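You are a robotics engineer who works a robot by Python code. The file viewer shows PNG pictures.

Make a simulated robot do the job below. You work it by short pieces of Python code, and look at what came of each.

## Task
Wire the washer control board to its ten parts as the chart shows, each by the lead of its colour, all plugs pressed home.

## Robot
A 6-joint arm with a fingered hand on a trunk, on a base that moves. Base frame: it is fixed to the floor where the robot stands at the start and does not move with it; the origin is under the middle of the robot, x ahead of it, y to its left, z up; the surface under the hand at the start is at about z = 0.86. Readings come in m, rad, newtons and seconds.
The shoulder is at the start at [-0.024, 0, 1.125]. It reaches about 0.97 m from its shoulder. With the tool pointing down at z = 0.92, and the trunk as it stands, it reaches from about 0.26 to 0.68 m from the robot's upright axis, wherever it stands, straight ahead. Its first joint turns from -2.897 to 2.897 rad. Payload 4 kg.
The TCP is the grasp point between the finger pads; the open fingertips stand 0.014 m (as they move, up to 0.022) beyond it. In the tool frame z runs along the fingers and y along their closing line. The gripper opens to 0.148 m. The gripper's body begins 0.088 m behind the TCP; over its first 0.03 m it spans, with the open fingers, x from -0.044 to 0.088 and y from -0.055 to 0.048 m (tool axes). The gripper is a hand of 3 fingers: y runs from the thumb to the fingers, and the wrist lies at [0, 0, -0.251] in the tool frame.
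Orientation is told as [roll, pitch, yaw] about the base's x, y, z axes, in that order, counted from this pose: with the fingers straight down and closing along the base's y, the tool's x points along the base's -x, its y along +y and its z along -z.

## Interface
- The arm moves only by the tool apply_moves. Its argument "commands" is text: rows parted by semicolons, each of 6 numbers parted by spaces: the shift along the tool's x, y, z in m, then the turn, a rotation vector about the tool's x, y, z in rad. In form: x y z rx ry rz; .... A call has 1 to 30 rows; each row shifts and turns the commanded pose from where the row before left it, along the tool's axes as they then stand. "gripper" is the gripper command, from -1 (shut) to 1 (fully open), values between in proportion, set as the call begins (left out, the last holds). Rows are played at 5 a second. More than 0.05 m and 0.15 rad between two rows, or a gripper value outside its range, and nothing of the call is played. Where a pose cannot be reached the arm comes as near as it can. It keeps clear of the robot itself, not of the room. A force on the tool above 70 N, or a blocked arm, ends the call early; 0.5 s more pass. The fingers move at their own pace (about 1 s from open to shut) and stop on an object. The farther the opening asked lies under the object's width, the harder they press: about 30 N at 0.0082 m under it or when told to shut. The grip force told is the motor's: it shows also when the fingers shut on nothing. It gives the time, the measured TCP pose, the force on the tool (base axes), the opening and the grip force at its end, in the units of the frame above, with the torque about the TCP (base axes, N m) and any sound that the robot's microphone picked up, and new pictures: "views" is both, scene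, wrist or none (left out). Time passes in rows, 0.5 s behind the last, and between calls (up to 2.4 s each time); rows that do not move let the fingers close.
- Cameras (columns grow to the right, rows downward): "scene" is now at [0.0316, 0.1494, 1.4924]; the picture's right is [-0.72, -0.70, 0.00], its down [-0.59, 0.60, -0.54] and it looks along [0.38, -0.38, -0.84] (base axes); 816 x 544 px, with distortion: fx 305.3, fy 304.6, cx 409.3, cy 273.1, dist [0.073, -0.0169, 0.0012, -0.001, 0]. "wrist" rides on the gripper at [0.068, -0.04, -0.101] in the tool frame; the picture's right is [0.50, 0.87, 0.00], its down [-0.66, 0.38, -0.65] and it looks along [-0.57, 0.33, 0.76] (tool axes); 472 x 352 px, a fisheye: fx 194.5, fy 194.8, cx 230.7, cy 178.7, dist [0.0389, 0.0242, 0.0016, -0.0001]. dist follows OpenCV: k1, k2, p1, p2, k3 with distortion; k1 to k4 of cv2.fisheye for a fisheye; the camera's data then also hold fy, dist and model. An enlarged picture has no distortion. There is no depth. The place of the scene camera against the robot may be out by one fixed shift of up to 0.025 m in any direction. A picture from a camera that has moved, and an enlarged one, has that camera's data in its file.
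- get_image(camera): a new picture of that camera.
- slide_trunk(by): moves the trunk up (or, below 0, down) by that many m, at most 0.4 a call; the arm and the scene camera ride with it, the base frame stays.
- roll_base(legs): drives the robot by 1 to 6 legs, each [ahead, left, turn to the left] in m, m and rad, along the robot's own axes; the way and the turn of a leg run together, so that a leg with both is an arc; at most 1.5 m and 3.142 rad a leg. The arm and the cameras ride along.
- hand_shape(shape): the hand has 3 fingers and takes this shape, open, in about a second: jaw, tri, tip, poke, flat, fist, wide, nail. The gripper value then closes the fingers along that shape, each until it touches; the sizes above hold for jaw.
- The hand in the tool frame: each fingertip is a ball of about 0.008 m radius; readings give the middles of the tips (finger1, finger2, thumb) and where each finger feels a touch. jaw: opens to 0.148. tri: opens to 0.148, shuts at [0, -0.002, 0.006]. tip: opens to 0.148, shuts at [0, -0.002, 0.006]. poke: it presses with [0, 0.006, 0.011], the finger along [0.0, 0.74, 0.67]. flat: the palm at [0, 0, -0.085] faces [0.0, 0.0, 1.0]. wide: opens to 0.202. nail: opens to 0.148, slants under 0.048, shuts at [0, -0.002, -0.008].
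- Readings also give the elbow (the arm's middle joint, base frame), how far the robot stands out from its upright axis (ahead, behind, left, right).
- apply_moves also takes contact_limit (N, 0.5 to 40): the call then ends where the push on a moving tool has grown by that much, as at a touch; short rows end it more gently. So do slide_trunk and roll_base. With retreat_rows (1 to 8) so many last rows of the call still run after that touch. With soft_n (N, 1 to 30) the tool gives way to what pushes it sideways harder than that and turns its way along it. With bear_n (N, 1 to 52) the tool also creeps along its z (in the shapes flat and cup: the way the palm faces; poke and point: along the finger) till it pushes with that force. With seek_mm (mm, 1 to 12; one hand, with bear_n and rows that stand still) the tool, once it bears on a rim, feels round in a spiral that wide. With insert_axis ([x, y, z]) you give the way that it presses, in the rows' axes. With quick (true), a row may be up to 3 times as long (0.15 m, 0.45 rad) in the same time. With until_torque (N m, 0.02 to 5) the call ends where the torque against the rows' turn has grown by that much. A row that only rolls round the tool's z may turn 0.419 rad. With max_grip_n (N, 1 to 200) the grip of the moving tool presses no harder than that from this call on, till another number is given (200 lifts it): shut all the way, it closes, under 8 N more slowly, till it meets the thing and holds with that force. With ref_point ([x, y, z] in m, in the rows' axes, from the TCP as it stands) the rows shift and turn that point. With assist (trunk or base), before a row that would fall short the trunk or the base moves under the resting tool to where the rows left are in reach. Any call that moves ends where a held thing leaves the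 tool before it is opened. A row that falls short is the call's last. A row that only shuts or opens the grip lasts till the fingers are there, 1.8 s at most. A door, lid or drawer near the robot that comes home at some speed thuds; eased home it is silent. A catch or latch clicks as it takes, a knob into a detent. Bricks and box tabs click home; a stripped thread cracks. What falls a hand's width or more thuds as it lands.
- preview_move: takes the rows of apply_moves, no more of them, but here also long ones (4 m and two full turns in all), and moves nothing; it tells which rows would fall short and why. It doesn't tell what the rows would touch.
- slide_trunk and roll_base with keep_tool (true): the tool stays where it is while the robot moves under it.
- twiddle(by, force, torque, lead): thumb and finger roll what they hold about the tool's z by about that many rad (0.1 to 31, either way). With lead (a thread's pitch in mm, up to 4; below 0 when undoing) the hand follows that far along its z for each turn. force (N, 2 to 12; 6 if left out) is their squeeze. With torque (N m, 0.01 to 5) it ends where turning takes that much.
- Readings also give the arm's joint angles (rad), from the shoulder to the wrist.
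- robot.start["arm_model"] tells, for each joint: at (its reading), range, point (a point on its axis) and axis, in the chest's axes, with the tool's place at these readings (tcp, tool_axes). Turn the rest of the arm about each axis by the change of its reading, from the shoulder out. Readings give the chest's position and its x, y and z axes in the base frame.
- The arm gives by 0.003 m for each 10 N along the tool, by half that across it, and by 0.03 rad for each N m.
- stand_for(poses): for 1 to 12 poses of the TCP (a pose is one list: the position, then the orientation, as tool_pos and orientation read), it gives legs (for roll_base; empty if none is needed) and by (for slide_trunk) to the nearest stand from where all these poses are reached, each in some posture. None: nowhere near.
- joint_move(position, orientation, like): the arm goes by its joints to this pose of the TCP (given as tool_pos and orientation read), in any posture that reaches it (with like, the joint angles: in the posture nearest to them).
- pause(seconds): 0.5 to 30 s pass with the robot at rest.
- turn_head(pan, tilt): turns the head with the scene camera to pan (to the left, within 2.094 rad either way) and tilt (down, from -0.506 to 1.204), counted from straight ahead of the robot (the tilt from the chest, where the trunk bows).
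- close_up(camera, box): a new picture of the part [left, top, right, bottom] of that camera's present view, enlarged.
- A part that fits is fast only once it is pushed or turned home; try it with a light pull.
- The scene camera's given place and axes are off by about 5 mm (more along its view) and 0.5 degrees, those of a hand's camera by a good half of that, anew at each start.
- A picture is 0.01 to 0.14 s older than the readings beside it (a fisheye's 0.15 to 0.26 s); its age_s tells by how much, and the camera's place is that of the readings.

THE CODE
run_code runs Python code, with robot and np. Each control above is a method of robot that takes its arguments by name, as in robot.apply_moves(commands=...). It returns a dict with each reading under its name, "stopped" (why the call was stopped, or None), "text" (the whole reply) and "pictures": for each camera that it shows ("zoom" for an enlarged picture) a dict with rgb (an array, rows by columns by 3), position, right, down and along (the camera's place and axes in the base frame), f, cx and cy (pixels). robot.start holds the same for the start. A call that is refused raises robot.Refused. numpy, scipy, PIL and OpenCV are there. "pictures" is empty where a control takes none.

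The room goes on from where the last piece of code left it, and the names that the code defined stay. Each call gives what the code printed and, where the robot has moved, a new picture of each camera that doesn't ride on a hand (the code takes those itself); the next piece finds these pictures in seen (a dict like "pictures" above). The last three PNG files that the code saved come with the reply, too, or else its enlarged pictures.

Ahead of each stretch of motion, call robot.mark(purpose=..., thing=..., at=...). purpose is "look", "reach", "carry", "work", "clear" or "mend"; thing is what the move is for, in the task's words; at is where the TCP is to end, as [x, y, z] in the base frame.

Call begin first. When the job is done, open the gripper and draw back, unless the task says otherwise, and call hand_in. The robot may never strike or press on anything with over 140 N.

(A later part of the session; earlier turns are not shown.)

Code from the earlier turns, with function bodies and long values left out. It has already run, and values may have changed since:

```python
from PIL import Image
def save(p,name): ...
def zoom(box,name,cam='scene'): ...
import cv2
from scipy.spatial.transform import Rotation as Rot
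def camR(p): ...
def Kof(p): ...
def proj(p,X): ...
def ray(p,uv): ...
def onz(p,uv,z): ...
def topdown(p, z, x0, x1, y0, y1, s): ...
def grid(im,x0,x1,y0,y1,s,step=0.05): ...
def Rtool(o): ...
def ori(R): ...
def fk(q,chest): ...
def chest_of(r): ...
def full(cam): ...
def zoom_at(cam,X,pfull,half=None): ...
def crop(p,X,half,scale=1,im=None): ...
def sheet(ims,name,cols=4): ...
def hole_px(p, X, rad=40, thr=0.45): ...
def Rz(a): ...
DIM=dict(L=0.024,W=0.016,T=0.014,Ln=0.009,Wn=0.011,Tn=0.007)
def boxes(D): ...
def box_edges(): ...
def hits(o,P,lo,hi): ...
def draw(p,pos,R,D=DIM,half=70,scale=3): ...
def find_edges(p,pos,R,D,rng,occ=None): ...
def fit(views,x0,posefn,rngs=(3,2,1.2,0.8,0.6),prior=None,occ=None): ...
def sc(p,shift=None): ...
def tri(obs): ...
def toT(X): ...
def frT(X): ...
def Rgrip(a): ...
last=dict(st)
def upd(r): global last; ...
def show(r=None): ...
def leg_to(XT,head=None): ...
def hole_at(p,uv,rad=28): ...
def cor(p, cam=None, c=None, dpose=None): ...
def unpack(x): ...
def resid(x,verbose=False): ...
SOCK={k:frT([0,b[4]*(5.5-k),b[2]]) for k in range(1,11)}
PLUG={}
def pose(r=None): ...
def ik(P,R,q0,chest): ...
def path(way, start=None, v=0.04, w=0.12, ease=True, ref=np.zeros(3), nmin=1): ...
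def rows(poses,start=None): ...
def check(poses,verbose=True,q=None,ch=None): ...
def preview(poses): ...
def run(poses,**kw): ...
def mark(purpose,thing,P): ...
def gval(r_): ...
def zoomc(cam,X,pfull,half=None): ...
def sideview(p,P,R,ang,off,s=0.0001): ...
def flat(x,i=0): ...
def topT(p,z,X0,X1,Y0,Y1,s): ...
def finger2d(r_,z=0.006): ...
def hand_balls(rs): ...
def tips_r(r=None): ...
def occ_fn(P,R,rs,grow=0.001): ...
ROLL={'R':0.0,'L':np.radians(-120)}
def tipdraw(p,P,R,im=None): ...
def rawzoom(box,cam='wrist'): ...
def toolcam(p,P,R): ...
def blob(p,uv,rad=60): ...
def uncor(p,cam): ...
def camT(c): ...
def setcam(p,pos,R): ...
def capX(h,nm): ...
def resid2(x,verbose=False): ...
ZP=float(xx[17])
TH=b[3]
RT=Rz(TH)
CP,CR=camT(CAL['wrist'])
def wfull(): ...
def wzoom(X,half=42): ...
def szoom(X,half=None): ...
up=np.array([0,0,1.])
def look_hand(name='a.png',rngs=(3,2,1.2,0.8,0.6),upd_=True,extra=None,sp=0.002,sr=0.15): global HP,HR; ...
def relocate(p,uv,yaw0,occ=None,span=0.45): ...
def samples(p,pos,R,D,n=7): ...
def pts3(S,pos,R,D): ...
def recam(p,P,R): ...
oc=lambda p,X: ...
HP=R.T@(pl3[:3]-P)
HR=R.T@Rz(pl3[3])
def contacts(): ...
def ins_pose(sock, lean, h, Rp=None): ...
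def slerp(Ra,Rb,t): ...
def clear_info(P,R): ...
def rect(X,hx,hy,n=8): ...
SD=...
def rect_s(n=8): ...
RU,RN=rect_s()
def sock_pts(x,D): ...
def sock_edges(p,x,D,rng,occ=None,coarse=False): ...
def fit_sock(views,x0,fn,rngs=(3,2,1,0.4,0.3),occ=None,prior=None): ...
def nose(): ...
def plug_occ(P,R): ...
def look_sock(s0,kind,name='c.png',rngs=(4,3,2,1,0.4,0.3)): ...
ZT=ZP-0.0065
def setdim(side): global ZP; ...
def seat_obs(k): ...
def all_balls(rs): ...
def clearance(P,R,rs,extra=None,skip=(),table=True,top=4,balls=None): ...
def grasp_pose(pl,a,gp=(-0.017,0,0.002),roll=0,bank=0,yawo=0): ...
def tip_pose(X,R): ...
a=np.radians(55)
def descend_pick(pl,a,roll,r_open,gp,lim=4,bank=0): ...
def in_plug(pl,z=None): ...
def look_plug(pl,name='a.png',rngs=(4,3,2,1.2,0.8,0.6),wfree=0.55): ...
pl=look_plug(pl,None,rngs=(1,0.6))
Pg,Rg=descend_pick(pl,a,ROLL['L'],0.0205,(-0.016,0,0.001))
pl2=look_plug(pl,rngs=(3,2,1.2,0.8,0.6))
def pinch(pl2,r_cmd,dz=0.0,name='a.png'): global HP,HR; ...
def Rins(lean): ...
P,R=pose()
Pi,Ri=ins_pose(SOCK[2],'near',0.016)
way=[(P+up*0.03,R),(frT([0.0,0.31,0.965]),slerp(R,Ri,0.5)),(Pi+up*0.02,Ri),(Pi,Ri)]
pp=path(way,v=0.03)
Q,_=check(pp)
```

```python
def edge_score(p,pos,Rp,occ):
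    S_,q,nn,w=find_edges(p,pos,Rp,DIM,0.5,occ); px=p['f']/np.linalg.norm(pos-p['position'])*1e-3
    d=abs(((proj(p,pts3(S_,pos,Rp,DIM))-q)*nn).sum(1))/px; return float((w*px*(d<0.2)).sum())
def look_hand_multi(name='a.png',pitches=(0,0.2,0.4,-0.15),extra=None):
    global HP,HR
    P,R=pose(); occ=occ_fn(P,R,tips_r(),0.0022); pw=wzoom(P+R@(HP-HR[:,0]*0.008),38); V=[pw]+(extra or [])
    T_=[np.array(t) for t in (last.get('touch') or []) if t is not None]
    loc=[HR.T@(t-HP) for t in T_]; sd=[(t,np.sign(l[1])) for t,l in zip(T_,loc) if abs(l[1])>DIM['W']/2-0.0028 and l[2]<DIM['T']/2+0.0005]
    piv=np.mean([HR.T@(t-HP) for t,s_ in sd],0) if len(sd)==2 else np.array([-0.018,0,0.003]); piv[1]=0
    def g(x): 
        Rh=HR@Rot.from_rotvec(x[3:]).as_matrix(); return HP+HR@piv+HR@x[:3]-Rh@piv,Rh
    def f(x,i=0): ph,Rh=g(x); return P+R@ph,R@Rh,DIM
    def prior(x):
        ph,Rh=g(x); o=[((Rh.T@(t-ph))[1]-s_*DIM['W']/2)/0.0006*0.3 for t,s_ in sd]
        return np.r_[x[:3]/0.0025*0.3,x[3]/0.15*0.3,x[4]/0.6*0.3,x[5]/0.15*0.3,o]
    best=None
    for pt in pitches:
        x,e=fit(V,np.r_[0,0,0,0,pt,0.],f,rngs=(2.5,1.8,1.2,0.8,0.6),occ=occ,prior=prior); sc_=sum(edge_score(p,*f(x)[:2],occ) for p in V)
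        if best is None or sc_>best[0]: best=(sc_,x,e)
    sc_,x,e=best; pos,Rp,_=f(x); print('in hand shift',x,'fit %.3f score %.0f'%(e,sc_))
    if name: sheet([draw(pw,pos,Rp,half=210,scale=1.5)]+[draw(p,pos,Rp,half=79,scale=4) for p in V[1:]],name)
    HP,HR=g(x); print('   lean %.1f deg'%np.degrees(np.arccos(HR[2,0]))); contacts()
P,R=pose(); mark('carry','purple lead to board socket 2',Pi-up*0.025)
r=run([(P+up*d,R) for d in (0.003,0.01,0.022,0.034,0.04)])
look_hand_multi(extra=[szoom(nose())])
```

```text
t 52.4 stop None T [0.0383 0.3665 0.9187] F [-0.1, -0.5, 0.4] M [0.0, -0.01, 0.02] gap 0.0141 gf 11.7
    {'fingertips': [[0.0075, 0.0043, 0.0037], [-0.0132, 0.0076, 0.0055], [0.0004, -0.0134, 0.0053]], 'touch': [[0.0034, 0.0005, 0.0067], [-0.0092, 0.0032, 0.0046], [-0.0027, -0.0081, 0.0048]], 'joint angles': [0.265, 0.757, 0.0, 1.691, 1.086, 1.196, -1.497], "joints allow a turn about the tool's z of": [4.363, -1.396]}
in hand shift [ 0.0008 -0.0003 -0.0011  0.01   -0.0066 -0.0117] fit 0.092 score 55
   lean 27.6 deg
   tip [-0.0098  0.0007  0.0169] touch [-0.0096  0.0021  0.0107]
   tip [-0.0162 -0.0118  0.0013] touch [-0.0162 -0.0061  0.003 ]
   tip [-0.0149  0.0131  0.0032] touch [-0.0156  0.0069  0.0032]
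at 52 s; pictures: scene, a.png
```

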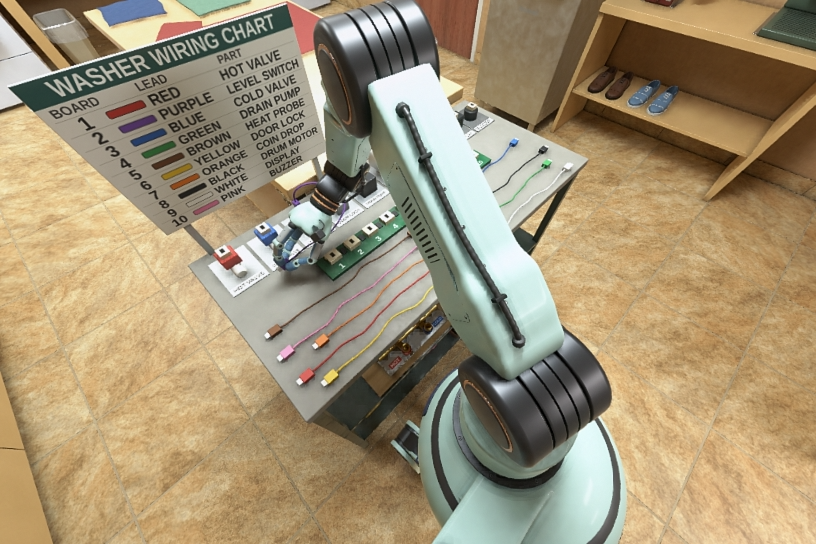

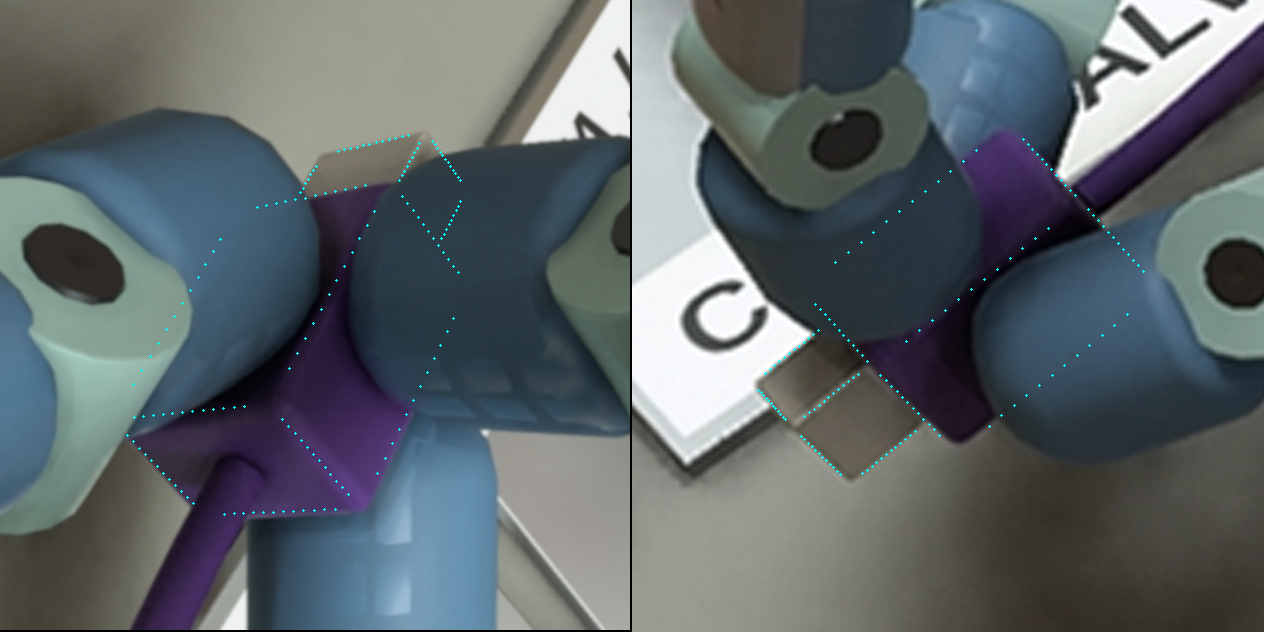

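```python
P,R=pose(); Pi,Ri=ins_pose(SOCK[2],'far',0.013); clear_info(Pi,Ri)
print(clearance(*ins_pose(SOCK[2],'far',-0.009),tips_r()))
way=[(frT([0.0,0.30,0.965]),slerp(R,Ri,0.5)),(Pi+up*0.018,Ri),(Pi,Ri)]
pp=path(way,v=0.03); Q,_=check(pp); preview(pp)
print(min(clearance(P_,R_,tips_r(),top=1)[0] for P_,R_ in pp[1:]))
```

```text
wrist [0.127  0.2158 1.1483] cam [0.0972 0.2811 0.996 ] maxX fingers 0.095 low 0.908 tilt 27.6
[(-0.8, 's2', 25), (13.2, 'board', 25), (17.8, 'c1', 77), (19.4, 'c2', 51)]
n 20 ikerr 0.0000 max dq [0.02 0.06 0.   0.07 0.1  0.08 0.18] end q [ 0.14  0.78  0.    1.31 -0.06  1.4   0.97] min|q6| 0.91
preview: every row is in reach
fingertips at the last pose, as now bent (base frame): [[0.645, -0.086, 0.921], [0.628, -0.093, 0.926], [0.635, -0.071, 0.925]]
(21.0, 's2', 25)
at 52 s; pictures: scene
```

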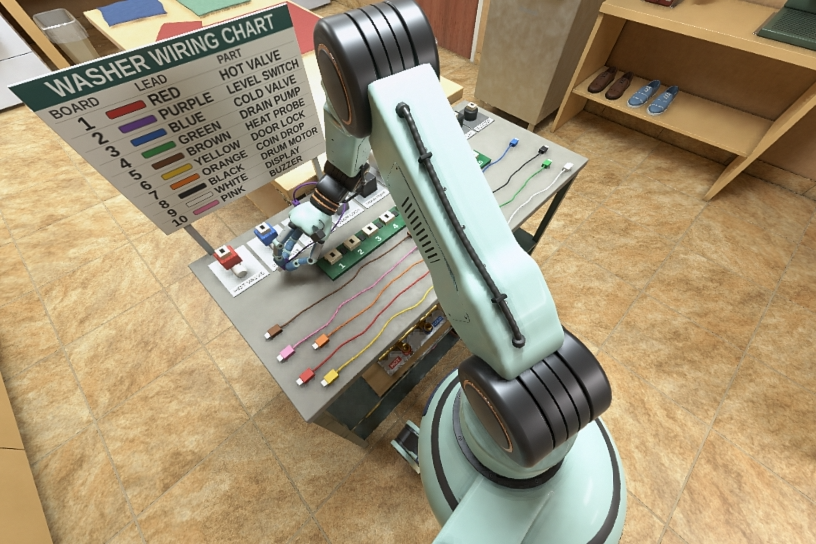

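```python
def look_sock(s0,kind,name='c.png',wfree=0.6):
    P,R=pose(); pw=wzoom(s0+up*0.003,38); occ=plug_occ(P,R); D=SD[kind]; m=len(RU)
    x,e=fit_sock([pw],np.r_[s0[:2],TH],lambda x,i:(np.r_[x[:2],s0[2],x[2]],D),rngs=(4,3,2,1),occ=occ); x=np.r_[x[:2],s0[2],x[2]]
    # final fit on the dark opening alone
    occ2=lambda p,X: occ(p,X)|(np.arange(len(X))<2*m)
    x,e=fit_sock([pw],x[[0,1,3]],lambda x,i:(np.r_[x[:2],s0[2],x[2]],D),rngs=(1,0.45,0.3),occ=occ2,prior=lambda y:np.r_[(y[:2]-x[:2])/0.003*0.1,(y[2]-TH)/0.01*0.1]); x=np.r_[x[:2],s0[2],x[2]]
    xf,ef=fit_sock([pw],x,lambda x,i:(x,D),rngs=(0.3,0.3),occ=occ2,prior=lambda y:np.array([(y[2]-s0[2])/0.003*0.03,(y[3]-TH)/0.01*0.1]))
    cnt=(sock_edges(pw,xf,D,0.3,occ2)[2]>0)[2*m:].reshape(4,-1).sum(1)
    xo=x+(xf-x)*(wfree if cnt.min()>=3 and abs(xf[2]-s0[2])<0.004 else 0)
    im=cv2.resize(pw['rgb'],None,fx=1.5,fy=1.5,interpolation=cv2.INTER_CUBIC); X=sock_pts(xo,D)[0]; keep=~occ(pw,X); keep[m:2*m]=False
    for u in proj(pw,X[keep]): cv2.circle(im,(int(u[0]*1.5+0.75),int(u[1]*1.5+0.75)),1,(255,0,0),-1)
    Sp=samples(pw,P+R@HP,R@HR,DIM,10)
    for u in proj(pw,pts3(Sp,P+R@HP,R@HR,DIM)): cv2.circle(im,(int(u[0]*1.5+0.75),int(u[1]*1.5+0.75)),1,(0,255,255),-1)
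    if name: Image.fromarray(im).save(name)
    print('socket shift',(x[:3]-s0)@RT,'yaw %.3f'%(x[3]-TH),'fit %.3f'%e,'| free',(xf[:3]-s0)@RT,'%.3f'%ef,cnt,'| nose-hole',(nose()-xo[:3])@RT)
    return xo[:3]
SD['board'].update(tx=0.0138,ty=0.017)
r=run(pp); print((np.array(r['tool_pos'])-Pi)@RT)
ps=szoom(SOCK[2]+up*0.03,66); save(ps,'b.png')
look_hand_multi(pitches=(0,0.15,-0.15))
hole=look_sock(SOCK[2],'board')
```

```text
t 56.8 stop None T [0.012  0.2117 0.926 ] F [-0.1, 0.6, 0.1] M [0.02, 0.0, -0.01] gap 0.0117 gf 6.3
    {'fingertips': [[0.0075, 0.0043, 0.0037], [-0.0108, 0.0075, 0.0054], [-0.0004, -0.0132, 0.0062]], 'touch': [[0.0019, 0.0005, 0.0062], [-0.0089, 0.0037, 0.0053], [-0.0023, -0.008, 0.0051]], 'joint angles': [0.14, 0.777, 0.0, 1.311, -0.065, 1.4, 0.981], "joints allow a turn about the tool's z of": [1.92, -3.84]}
[0.0011 0.0005 0.0002]
in hand shift [-0.0002  0.0004  0.0011 -0.0213  0.0518  0.0108] fit 0.035 score 21
   lean 24.6 deg
   tip [-0.0103 -0.      0.0161] touch [-0.0108  0.0008  0.009 ]
   tip [-0.0152 -0.011   0.0019] touch [-0.0152 -0.0068  0.0019]
   tip [-0.014   0.0121  0.0015] touch [-0.0148  0.0066  0.0025]
socket shift [0.0028 0.002  0.    ] yaw -0.001 fit 0.026 | free [ 0.0018  0.0013 -0.0011] 0.009 [8 8 8 8] | nose-hole [-0.0013 -0.0005  0.0143]
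at 57 s; pictures: scene, b.png, a.png, c.png
```

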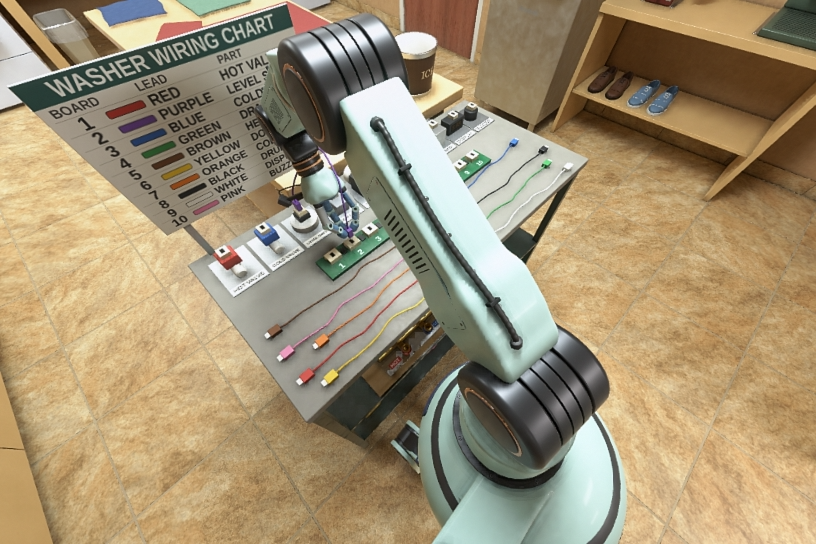

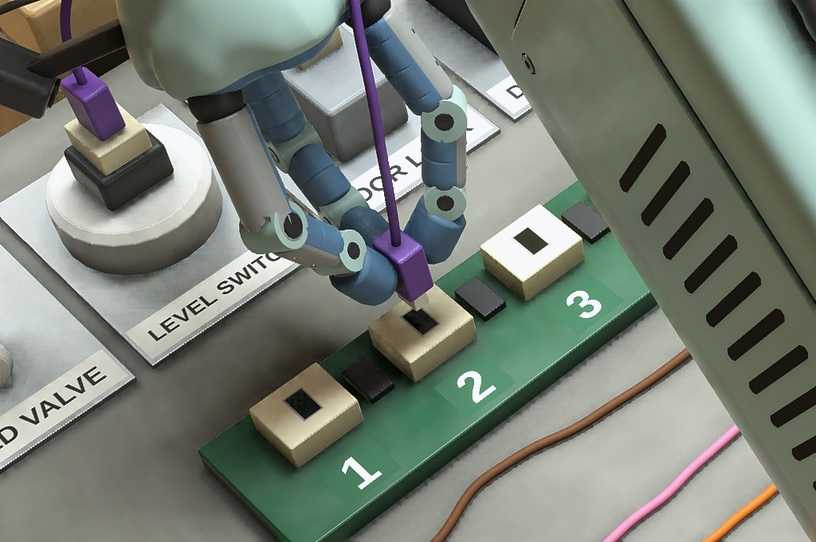

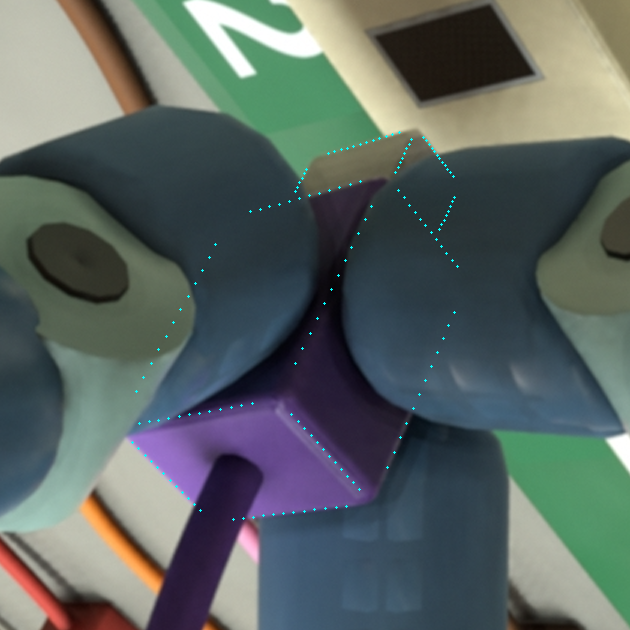

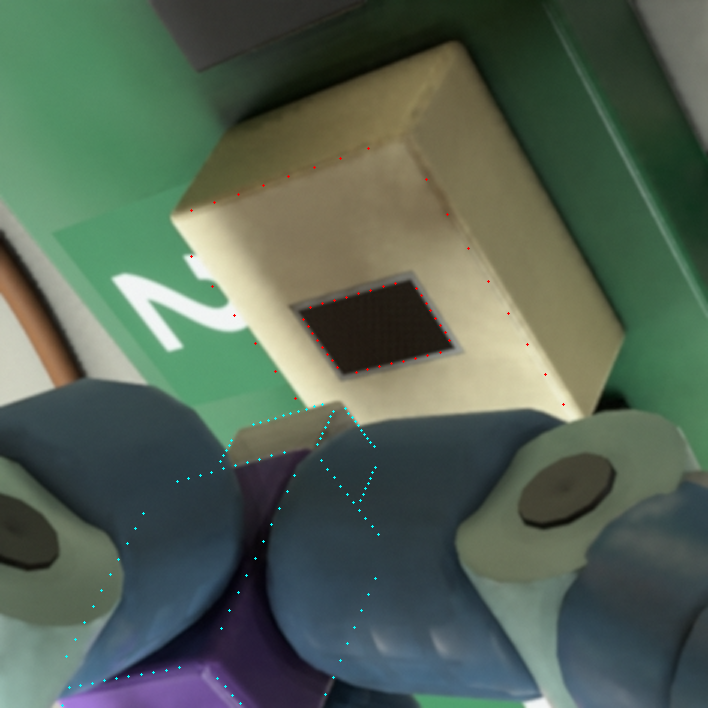

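```python
def rel_scene(hole,kind,name='b.png'):
    P,R=pose(); pos,Rp=P+R@HP,R@HR; ps=szoom(hole+up*0.012); oc=occ_fn(P,R,tips_r(),0.002); v=pos-ps['position']; v/=np.linalg.norm(v)
    e1=np.cross(v,up); e1/=np.linalg.norm(e1); e2=np.cross(v,e1)
    x,e=fit([ps],[0,0.],lambda x,i:(pos+e1*x[0]+e2*x[1],Rp,DIM),rngs=(4,3,2,1.2,0.8),occ=oc); d=e1*x[0]+e2*x[1]
    D=SD[kind]; occ=plug_occ(P+d,R); m=len(RU)
    y,e_=fit_sock([ps],hole[:2],lambda x,i:(np.r_[x,hole[2],TH],D),rngs=(4,3,2,1,0.6),occ=occ); H=np.r_[y,hole[2]]
    im,M=crop(ps,H+up*0.01,70,5)
    X=sock_pts(np.r_[H,TH],D)[0]; keep=~occ(ps,X); keep[m:2*m]=False
    for u in proj(ps,X[keep]): q=M@np.r_[u,1]; cv2.circle(im,(int(round(q[0])),int(round(q[1]))),1,(255,0,0),-1)
    for u in proj(ps,pts3(samples(ps,pos+d,Rp,DIM,10),pos+d,Rp,DIM)): q=M@np.r_[u,1]; cv2.circle(im,(int(round(q[0])),int(round(q[1]))),1,(0,255,255),-1)
    if name: Image.fromarray(im).save(name)
    ds=nose()+d-H; dw=nose()-hole; vw=nose()-(P+R@CP); vw/=np.linalg.norm(vw)
    Ww=(np.eye(3)-np.outer(vw,vw))/0.0002**2+np.outer(vw,vw)/0.0012**2; Ws=(np.eye(3)-np.outer(v,v))/0.0004**2
    dd=np.linalg.solve(Ww+Ws,Ww@dw+Ws@ds); print('scene fits %.2f %.2f'%(e,e_),'wrist',dw@RT,'joint',dd@RT,'scene resid',((np.eye(3)-np.outer(v,v))@(dd-ds))@RT)
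    return nose()-dd
hole2=rel_scene(hole,'board')
```

```text
scene fits 0.12 0.08 wrist [-0.0013 -0.0005  0.0143] joint [-0.0005  0.0003  0.015 ] scene resid [-0.     -0.0006  0.0002]
at 57 s; pictures: b.png
```

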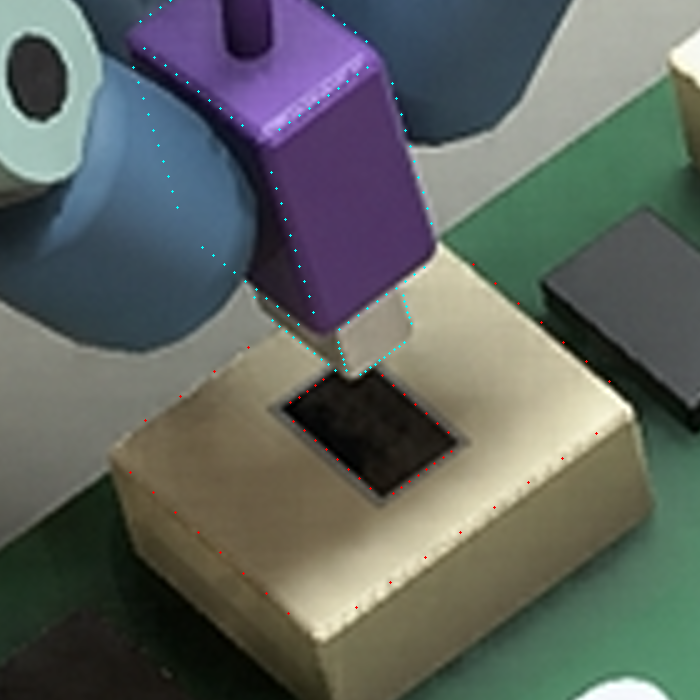

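```python
def enter(hole,lean,thing):
    h0=(nose()-hole)[2]; hs=[h for h in (0.014,0.010,0.0065,0.004,0.002,0.0005,-0.001,-0.0025,-0.004) if h<h0-0.001]
    pp=[ins_pose(hole,lean,h) for h in hs]+[ins_pose(hole,lean,-0.004)]
    mark('work',thing,ins_pose(hole,lean,-0.009)[0])
    r=run(pp,contact_limit=4); d=(nose()-hole)@RT; print('nose-hole',d)
    return r['stopped'] is None and r.get('mean force',r['wrist_force'])[2]<3.5, d
def press(depth_left,over=0.0075,pull=0.0022):
    P,R=pose(); tot=depth_left+over; k=int(np.ceil(tot/0.0022))
    pp=[(P-up*tot*(i+1)/k,R) for i in range(k)]+[(P-up*tot,R)]
    pp+=[(P-up*(depth_left+over*0.45),R)]+[(P-up*(depth_left-pull),R)]*3
    r=run(pp,contact_limit=25); print('sunk',(pose()[0]-P)@RT); return r
def seat_pic(hole,name='a.png'):
    pw=wzoom(hole+up*0.008,34); ps=szoom(hole+up*0.012); sheet([cv2.resize(pw['rgb'],(600,600)),crop(ps,hole+up*0.01,75,4)[0]],name)
ok,d=enter(hole2,'far','purple plug into board socket 2')
if ok: press(0.005)
seat_pic(hole2)
```

```text
t 59.3 stop stopped in row 10: the force on the tool changed by as much as was asked; the commanded pose now lies on the row's line, as far along as the tool got T [0.0088 0.2115 0.9103] F [0.5, 0.4, 0.4] M [0.0, -0.01, 0.0] gap 0.0114 gf 6.4
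    {'fingertips': [[0.0075, 0.0043, 0.0037], [-0.011, 0.0091, 0.006], [-0.0004, -0.0132, 0.0062]], 'touch': [[0.0023, 0.0006, 0.006], [-0.0085, 0.0037, 0.0057], [-0.002, -0.0081, 0.0061]], 'joint angles': [0.143, 0.754, 0.0, 1.388, -0.059, 1.288, 0.998], "joints allow a turn about the tool's z of": [1.92, -4.014], 'stopped in row 10': "the force on the tool changed by as much as was asked; the commanded pose now lies on the row's line, as far along as the tool got"}
nose-hole [-0.0023 -0.     -0.0013]
at 59 s; pictures: scene, a.png
```

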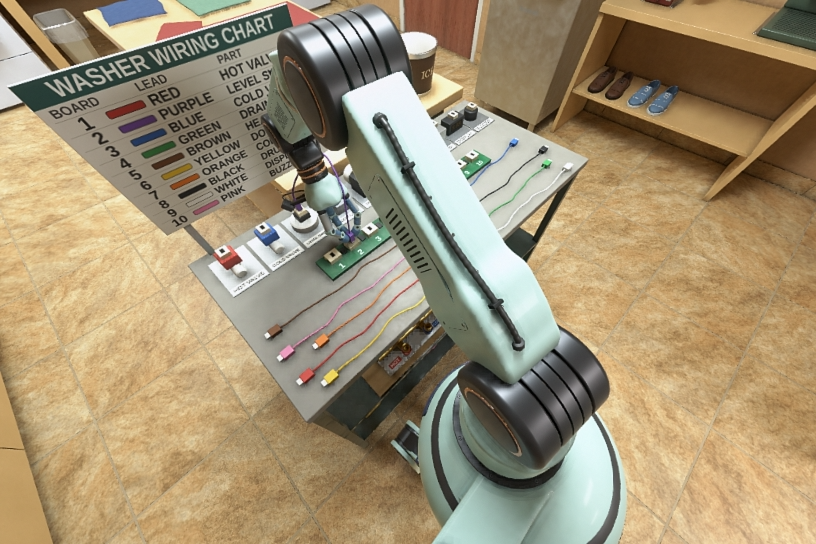

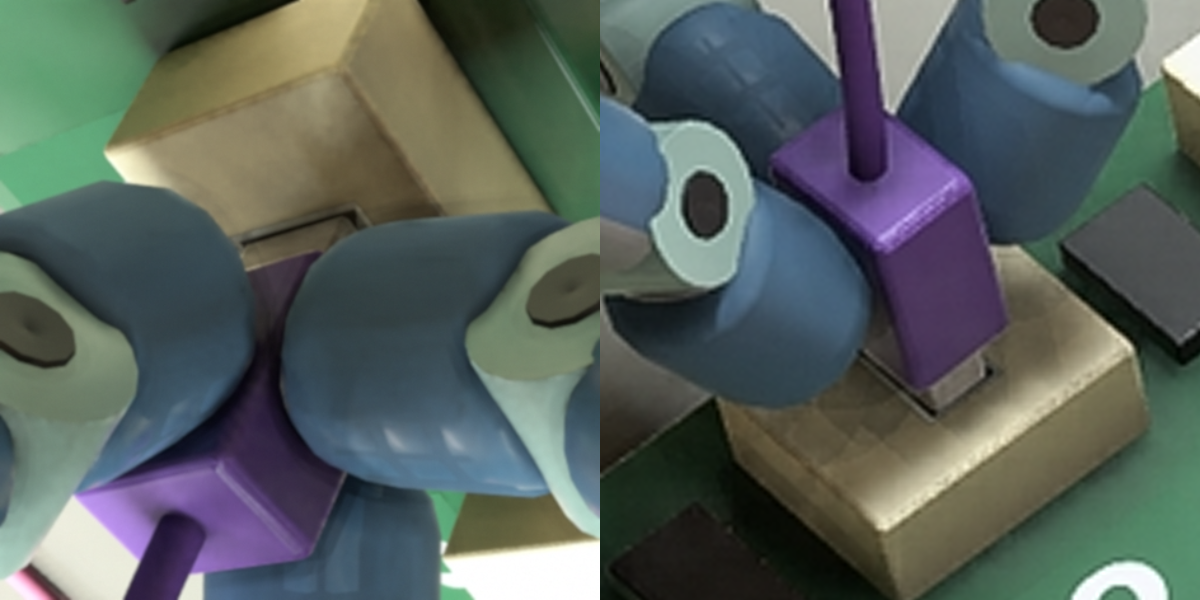

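```python
r=press(0.0058); seat_pic(hole2)
```

```text
t 61.8 stop None T [0.0097 0.2122 0.9039] F [0.3, -1.1, -7.9] M [-0.03, -0.06, -0.01] gap 0.012 gf 10.5
    {'mean force': [1.07, -1.27, -7.62], 'fingertips': [[0.0075, 0.0043, 0.0037], [-0.01, 0.0092, 0.0055], [0.0, -0.0129, 0.0049]], 'touch': [[0.002, 0.0037, 0.009], [-0.0079, 0.004, 0.0053], [-0.0016, -0.0077, 0.0051]], 'joint angles': [0.143, 0.761, 0.0, 1.395, -0.059, 1.272, 1.0], "joints allow a turn about the tool's z of": [1.92, -4.014], 'heard': 'snap'}
sunk [ 0.001   0.0007 -0.0064]
at 62 s; pictures: scene, a.png
```

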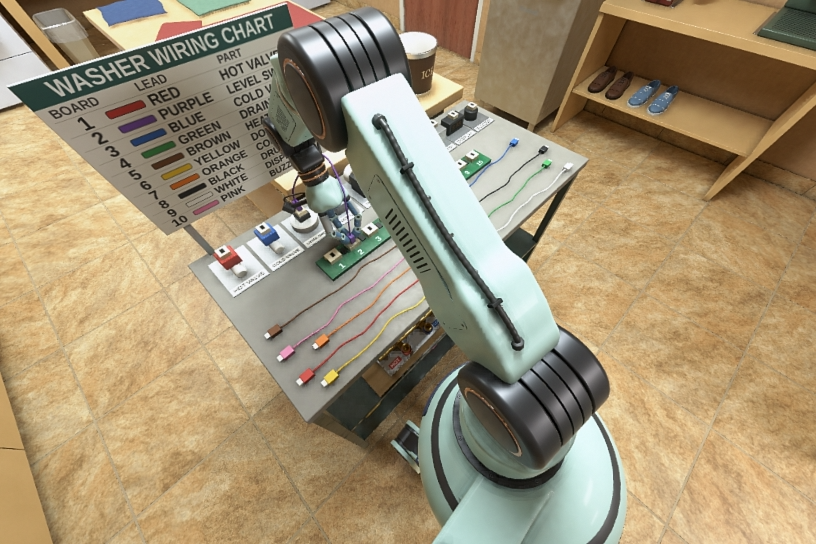

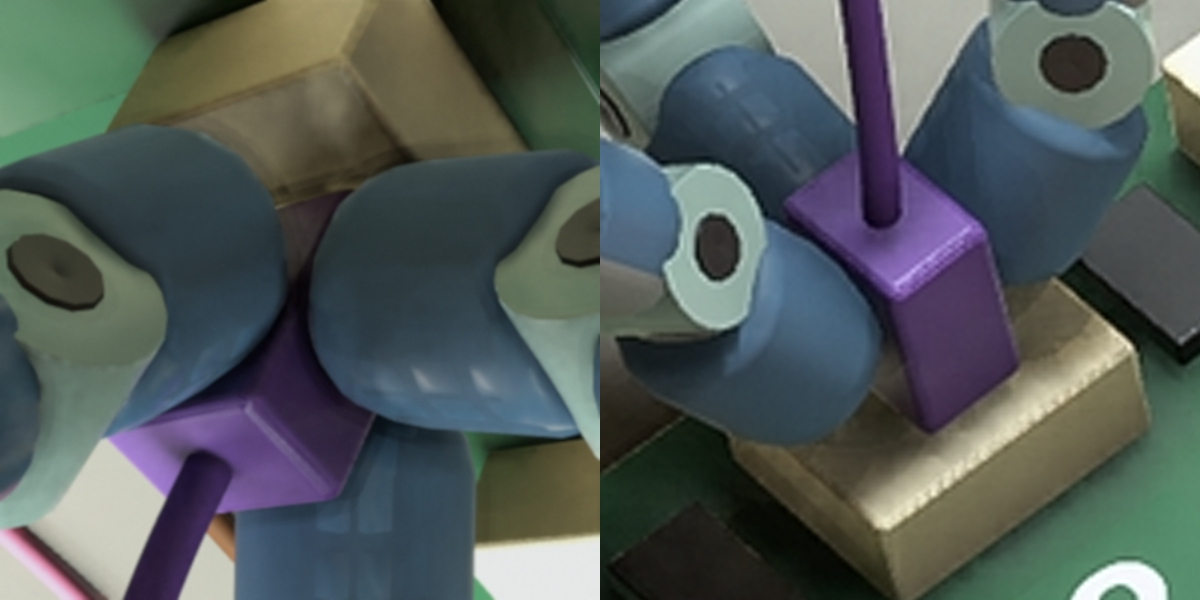

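```python
seat_obs(2)
ps=szoom(SOCK[2]+up*0.1+RT[:,0]*0.05,100); Image.fromarray(ps['rgb']).resize((1224,816),Image.LANCZOS).save('b.png')
Wf=wfull(); Image.fromarray(Wf['rgb']).resize((944,704),Image.LANCZOS).save('a.png')
```

```text
at 62 s; pictures: b.png, a.png
```

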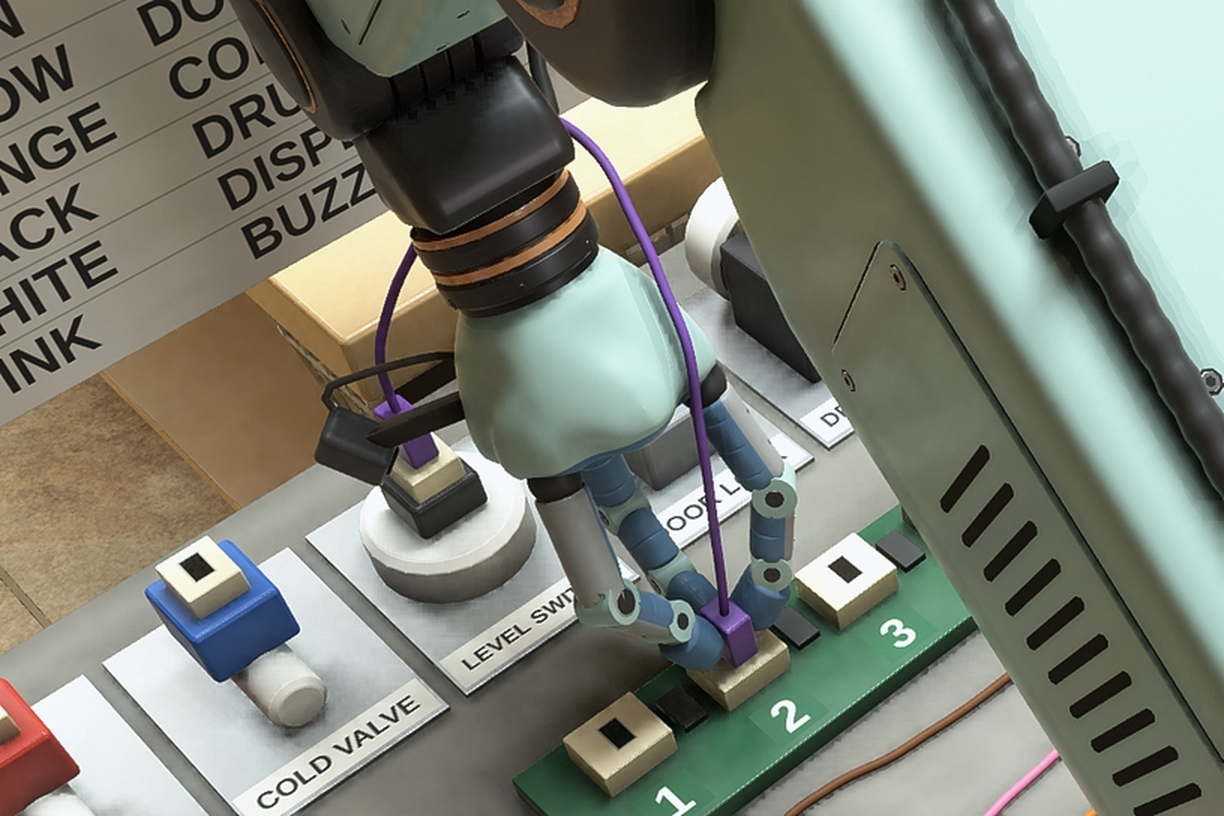

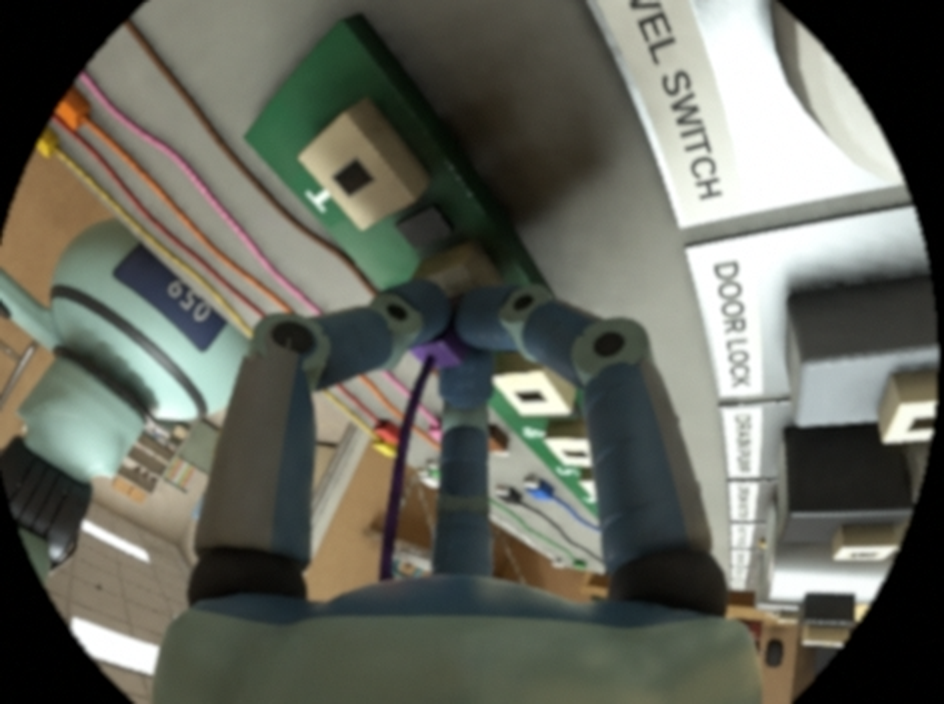

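```python
setdim(False); a=np.radians(55)
P,R=pose(); plk=PLUG[('black','L')].copy(); plk[2]=ZP
Pg,Rg=grasp_pose(plk,a,roll=ROLL['L'])
way=[(P-up*0.002,R),(P-R[:,2]*0.028,R),(frT([0.0,0.32,0.975]),slerp(R,Rg,0.15)),(frT([-0.08,0.36,0.98]),slerp(R,Rg,0.55)),(frT([-0.135,0.30,0.945]),Rg)]
pp=[way[0]]+path(way[1:],start=way[0],v=0.03); check(pp)
for P_,R_ in pp[::2]: print(toT(P_),toT(P_-R_[:,2]*0.17),clearance(P_,R_,[0.0215]*3,top=1,extra={'cable':((-0.003,0.207,0.91),(0.003,0.213,1.03)),'cable2':((0.15,0.247,0.94),(0.156,0.253,1.04))}))
```

```text
n 23 ikerr 0.0000 max dq [0.06 0.07 0.   0.09 0.11 0.08 0.23] end q [ 0.53  0.53  0.    2.17  0.93  1.2  -1.82] min|q6| 0.78
[0.0097 0.2122 0.9019] [0.0798 0.2158 1.0568] [(0.6, 'plug_2', 51)]
[0.0215 0.2129 0.9305] [0.0911 0.2163 1.0856] [(4.6, 'cable', 51)]
[0.0142 0.2608 0.9604] [0.0714 0.258  1.1205] [(-6.2, 'cable', 35)]
[0.0001 0.3195 0.9749] [0.0452 0.3089 1.1385] [(46.1, 'cable', 35)]
[-0.0152  0.3417  0.9774] [0.0126 0.3166 1.1432] [(64.4, 'cable', 35)]
[-0.0413  0.3558  0.979 ] [-0.0283  0.3135  1.1432] [(80.5, 'cable', 32)]
[-0.0682  0.3611  0.9799] [-0.067   0.3001  1.1385] [(90.3, 'cable', 80)]
[-0.0875  0.3576  0.9794] [-0.0941  0.2771  1.129 ] [(90.3, 'cable', 80)]
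[-0.1035  0.349   0.9743] [-0.1138  0.2496  1.1118] [(87.5, 'cable', 81)]
[-0.1176  0.3352  0.965 ] [-0.1271  0.2182  1.0879] [(81.4, 'table', 51)]
[-0.1295  0.3146  0.9526] [-0.1339  0.1825  1.0594] [(70.3, 'table', 51)]
[-0.135  0.3    0.945] [-0.1347  0.1607  1.0425] [(63.8, 'table', 51)]
at 62 s; pictures: none, as the robot has not moved
```

```python
way=[(P-up*0.002,R),(P-R[:,2]*0.04+RT[:,0]*0.008,R),(frT([0.03,0.29,0.97]),slerp(R,Rg,0.08)),(frT([-0.06,0.36,0.98]),slerp(R,Rg,0.5)),(frT([-0.135,0.30,0.945]),Rg)]
pp=[way[0]]+path(way[1:],start=way[0],v=0.035); check(pp)
print(min(clearance(P_,R_,[0.0215]*3,top=1,extra={'cable':((-0.003,0.207,0.91),(0.003,0.213,1.03)),'cable2':((0.15,0.247,0.94),(0.156,0.253,1.04))})[0] for P_,R_ in pp[2:]))
mark('clear','purple lead',way[-1][0])
r=run(pp,gripper=gval(0.0223))
ps=szoom(SOCK[2]+up*0.08+RT[:,0]*0.05,100); Image.fromarray(ps['rgb']).resize((1224,816),Image.LANCZOS).save('b.png'); psA=ps
Wf=wfull(); Image.fromarray(Wf['rgb']).resize((944,704),Image.LANCZOS).save('a.png')
```

```text
n 23 ikerr 0.0000 max dq [0.06 0.06 0.   0.1  0.11 0.09 0.23] end q [ 0.53  0.53  0.    2.17  0.93  1.2  -1.82] min|q6| 0.79
(11.0, 'cable', 51)
t 66.9 stop None T [-0.136   0.2991  0.949 ] F [0.7, -1.5, -0.1] M [0.01, 0.02, 0.01] gap 0.0303 gf 0.1
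    {'fingertips': [[0.0194, 0.0109, 0.0057], [-0.0181, 0.0112, 0.0063], [-0.0002, -0.0236, 0.0052]], 'joint angles': [0.534, 0.518, 0.0, 2.169, 0.932, 1.206, -1.815], "joints allow a turn about the tool's z of": [4.712, -1.047]}
at 67 s; pictures: scene, b.png, a.png
```

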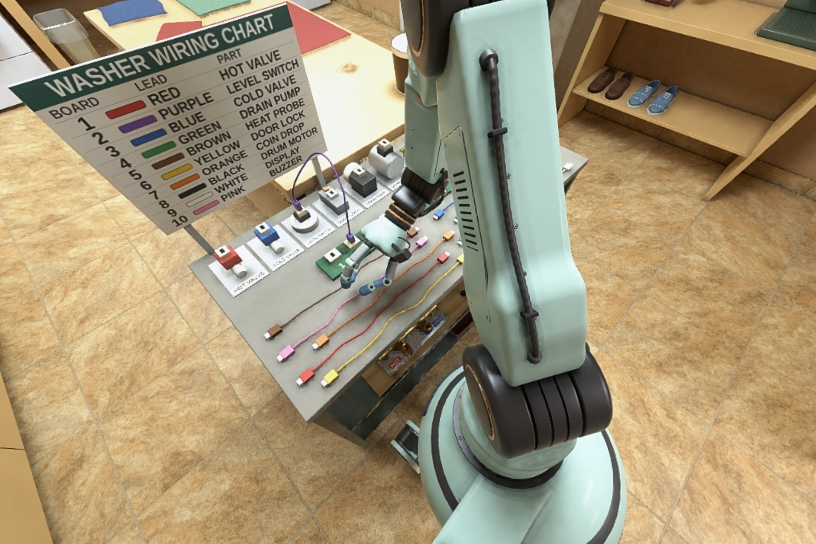

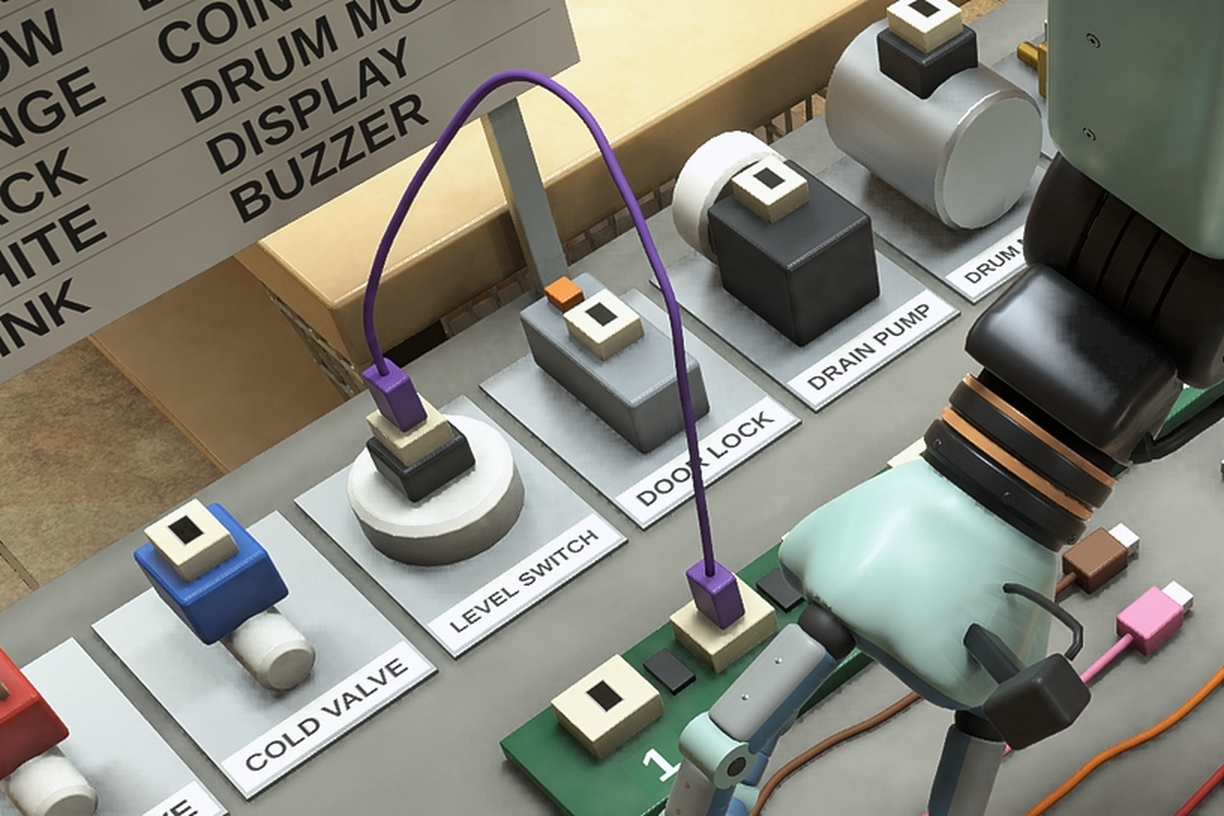

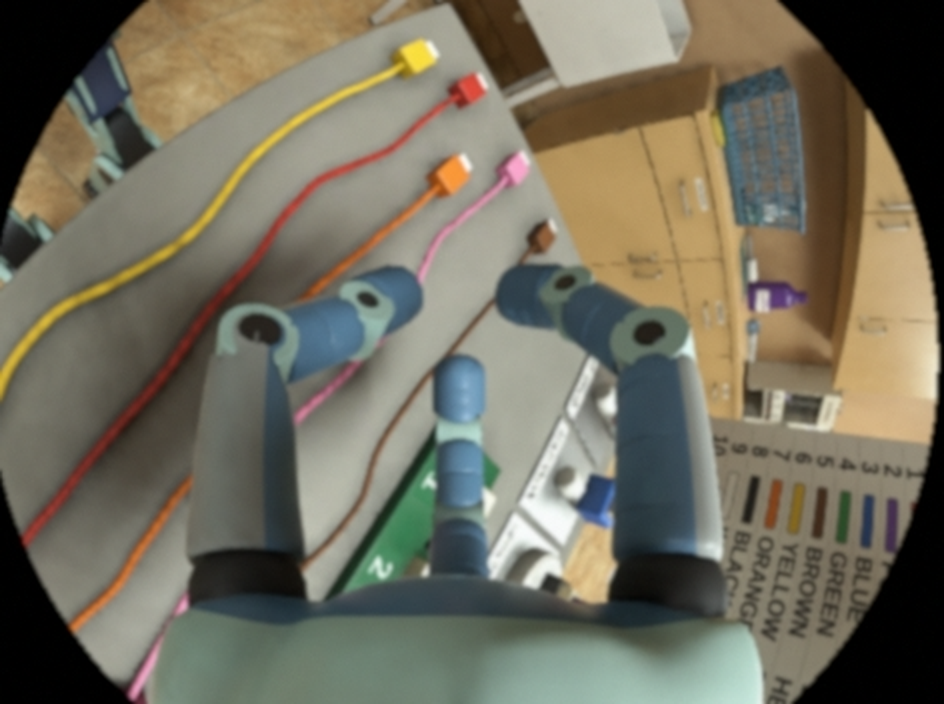

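```python
lg=leg_to([-0.452,-0.11]); print(lg)
mark('reach','black lead',Pg)
r=upd(robot.roll_base(legs=[lg])); show(); print(toT(r['robot x, y, heading'][:2]+[0]),r['robot x, y, heading'][2]-TH)
ps=szoom(SOCK[2]+up*0.08+RT[:,0]*0.05,100); Image.fromarray(ps['rgb']).resize((1224,816),Image.LANCZOS).save('b.png'); psB=ps
pl=look_plug(plk)
```

```text
[0.005580129749510748, -0.40745681636231623, -0.013176327880468297]
t 71.1 stop None T [-0.1259 -0.1023  0.9496] F [0.2, -0.8, -0.7] M [0.02, 0.02, -0.01] gap 0.0303 gf 0.0
    {'fingertips': [[0.0194, 0.0109, 0.0057], [-0.0181, 0.0112, 0.0063], [-0.0002, -0.0236, 0.0052]], 'joint angles': [0.534, 0.517, 0.0, 2.169, 0.93, 1.206, -1.813]}
[-0.4496 -0.1047  0.    ] 0.008176327880468293
plug moved by [-0.0004  0.0013  0.0017] -0.03 fit 0.12 free dz 0.003 0.067 | T [-0.1343 -0.046   0.8684] yaw 1.544
at 71 s; pictures: scene, b.png, a.png
```

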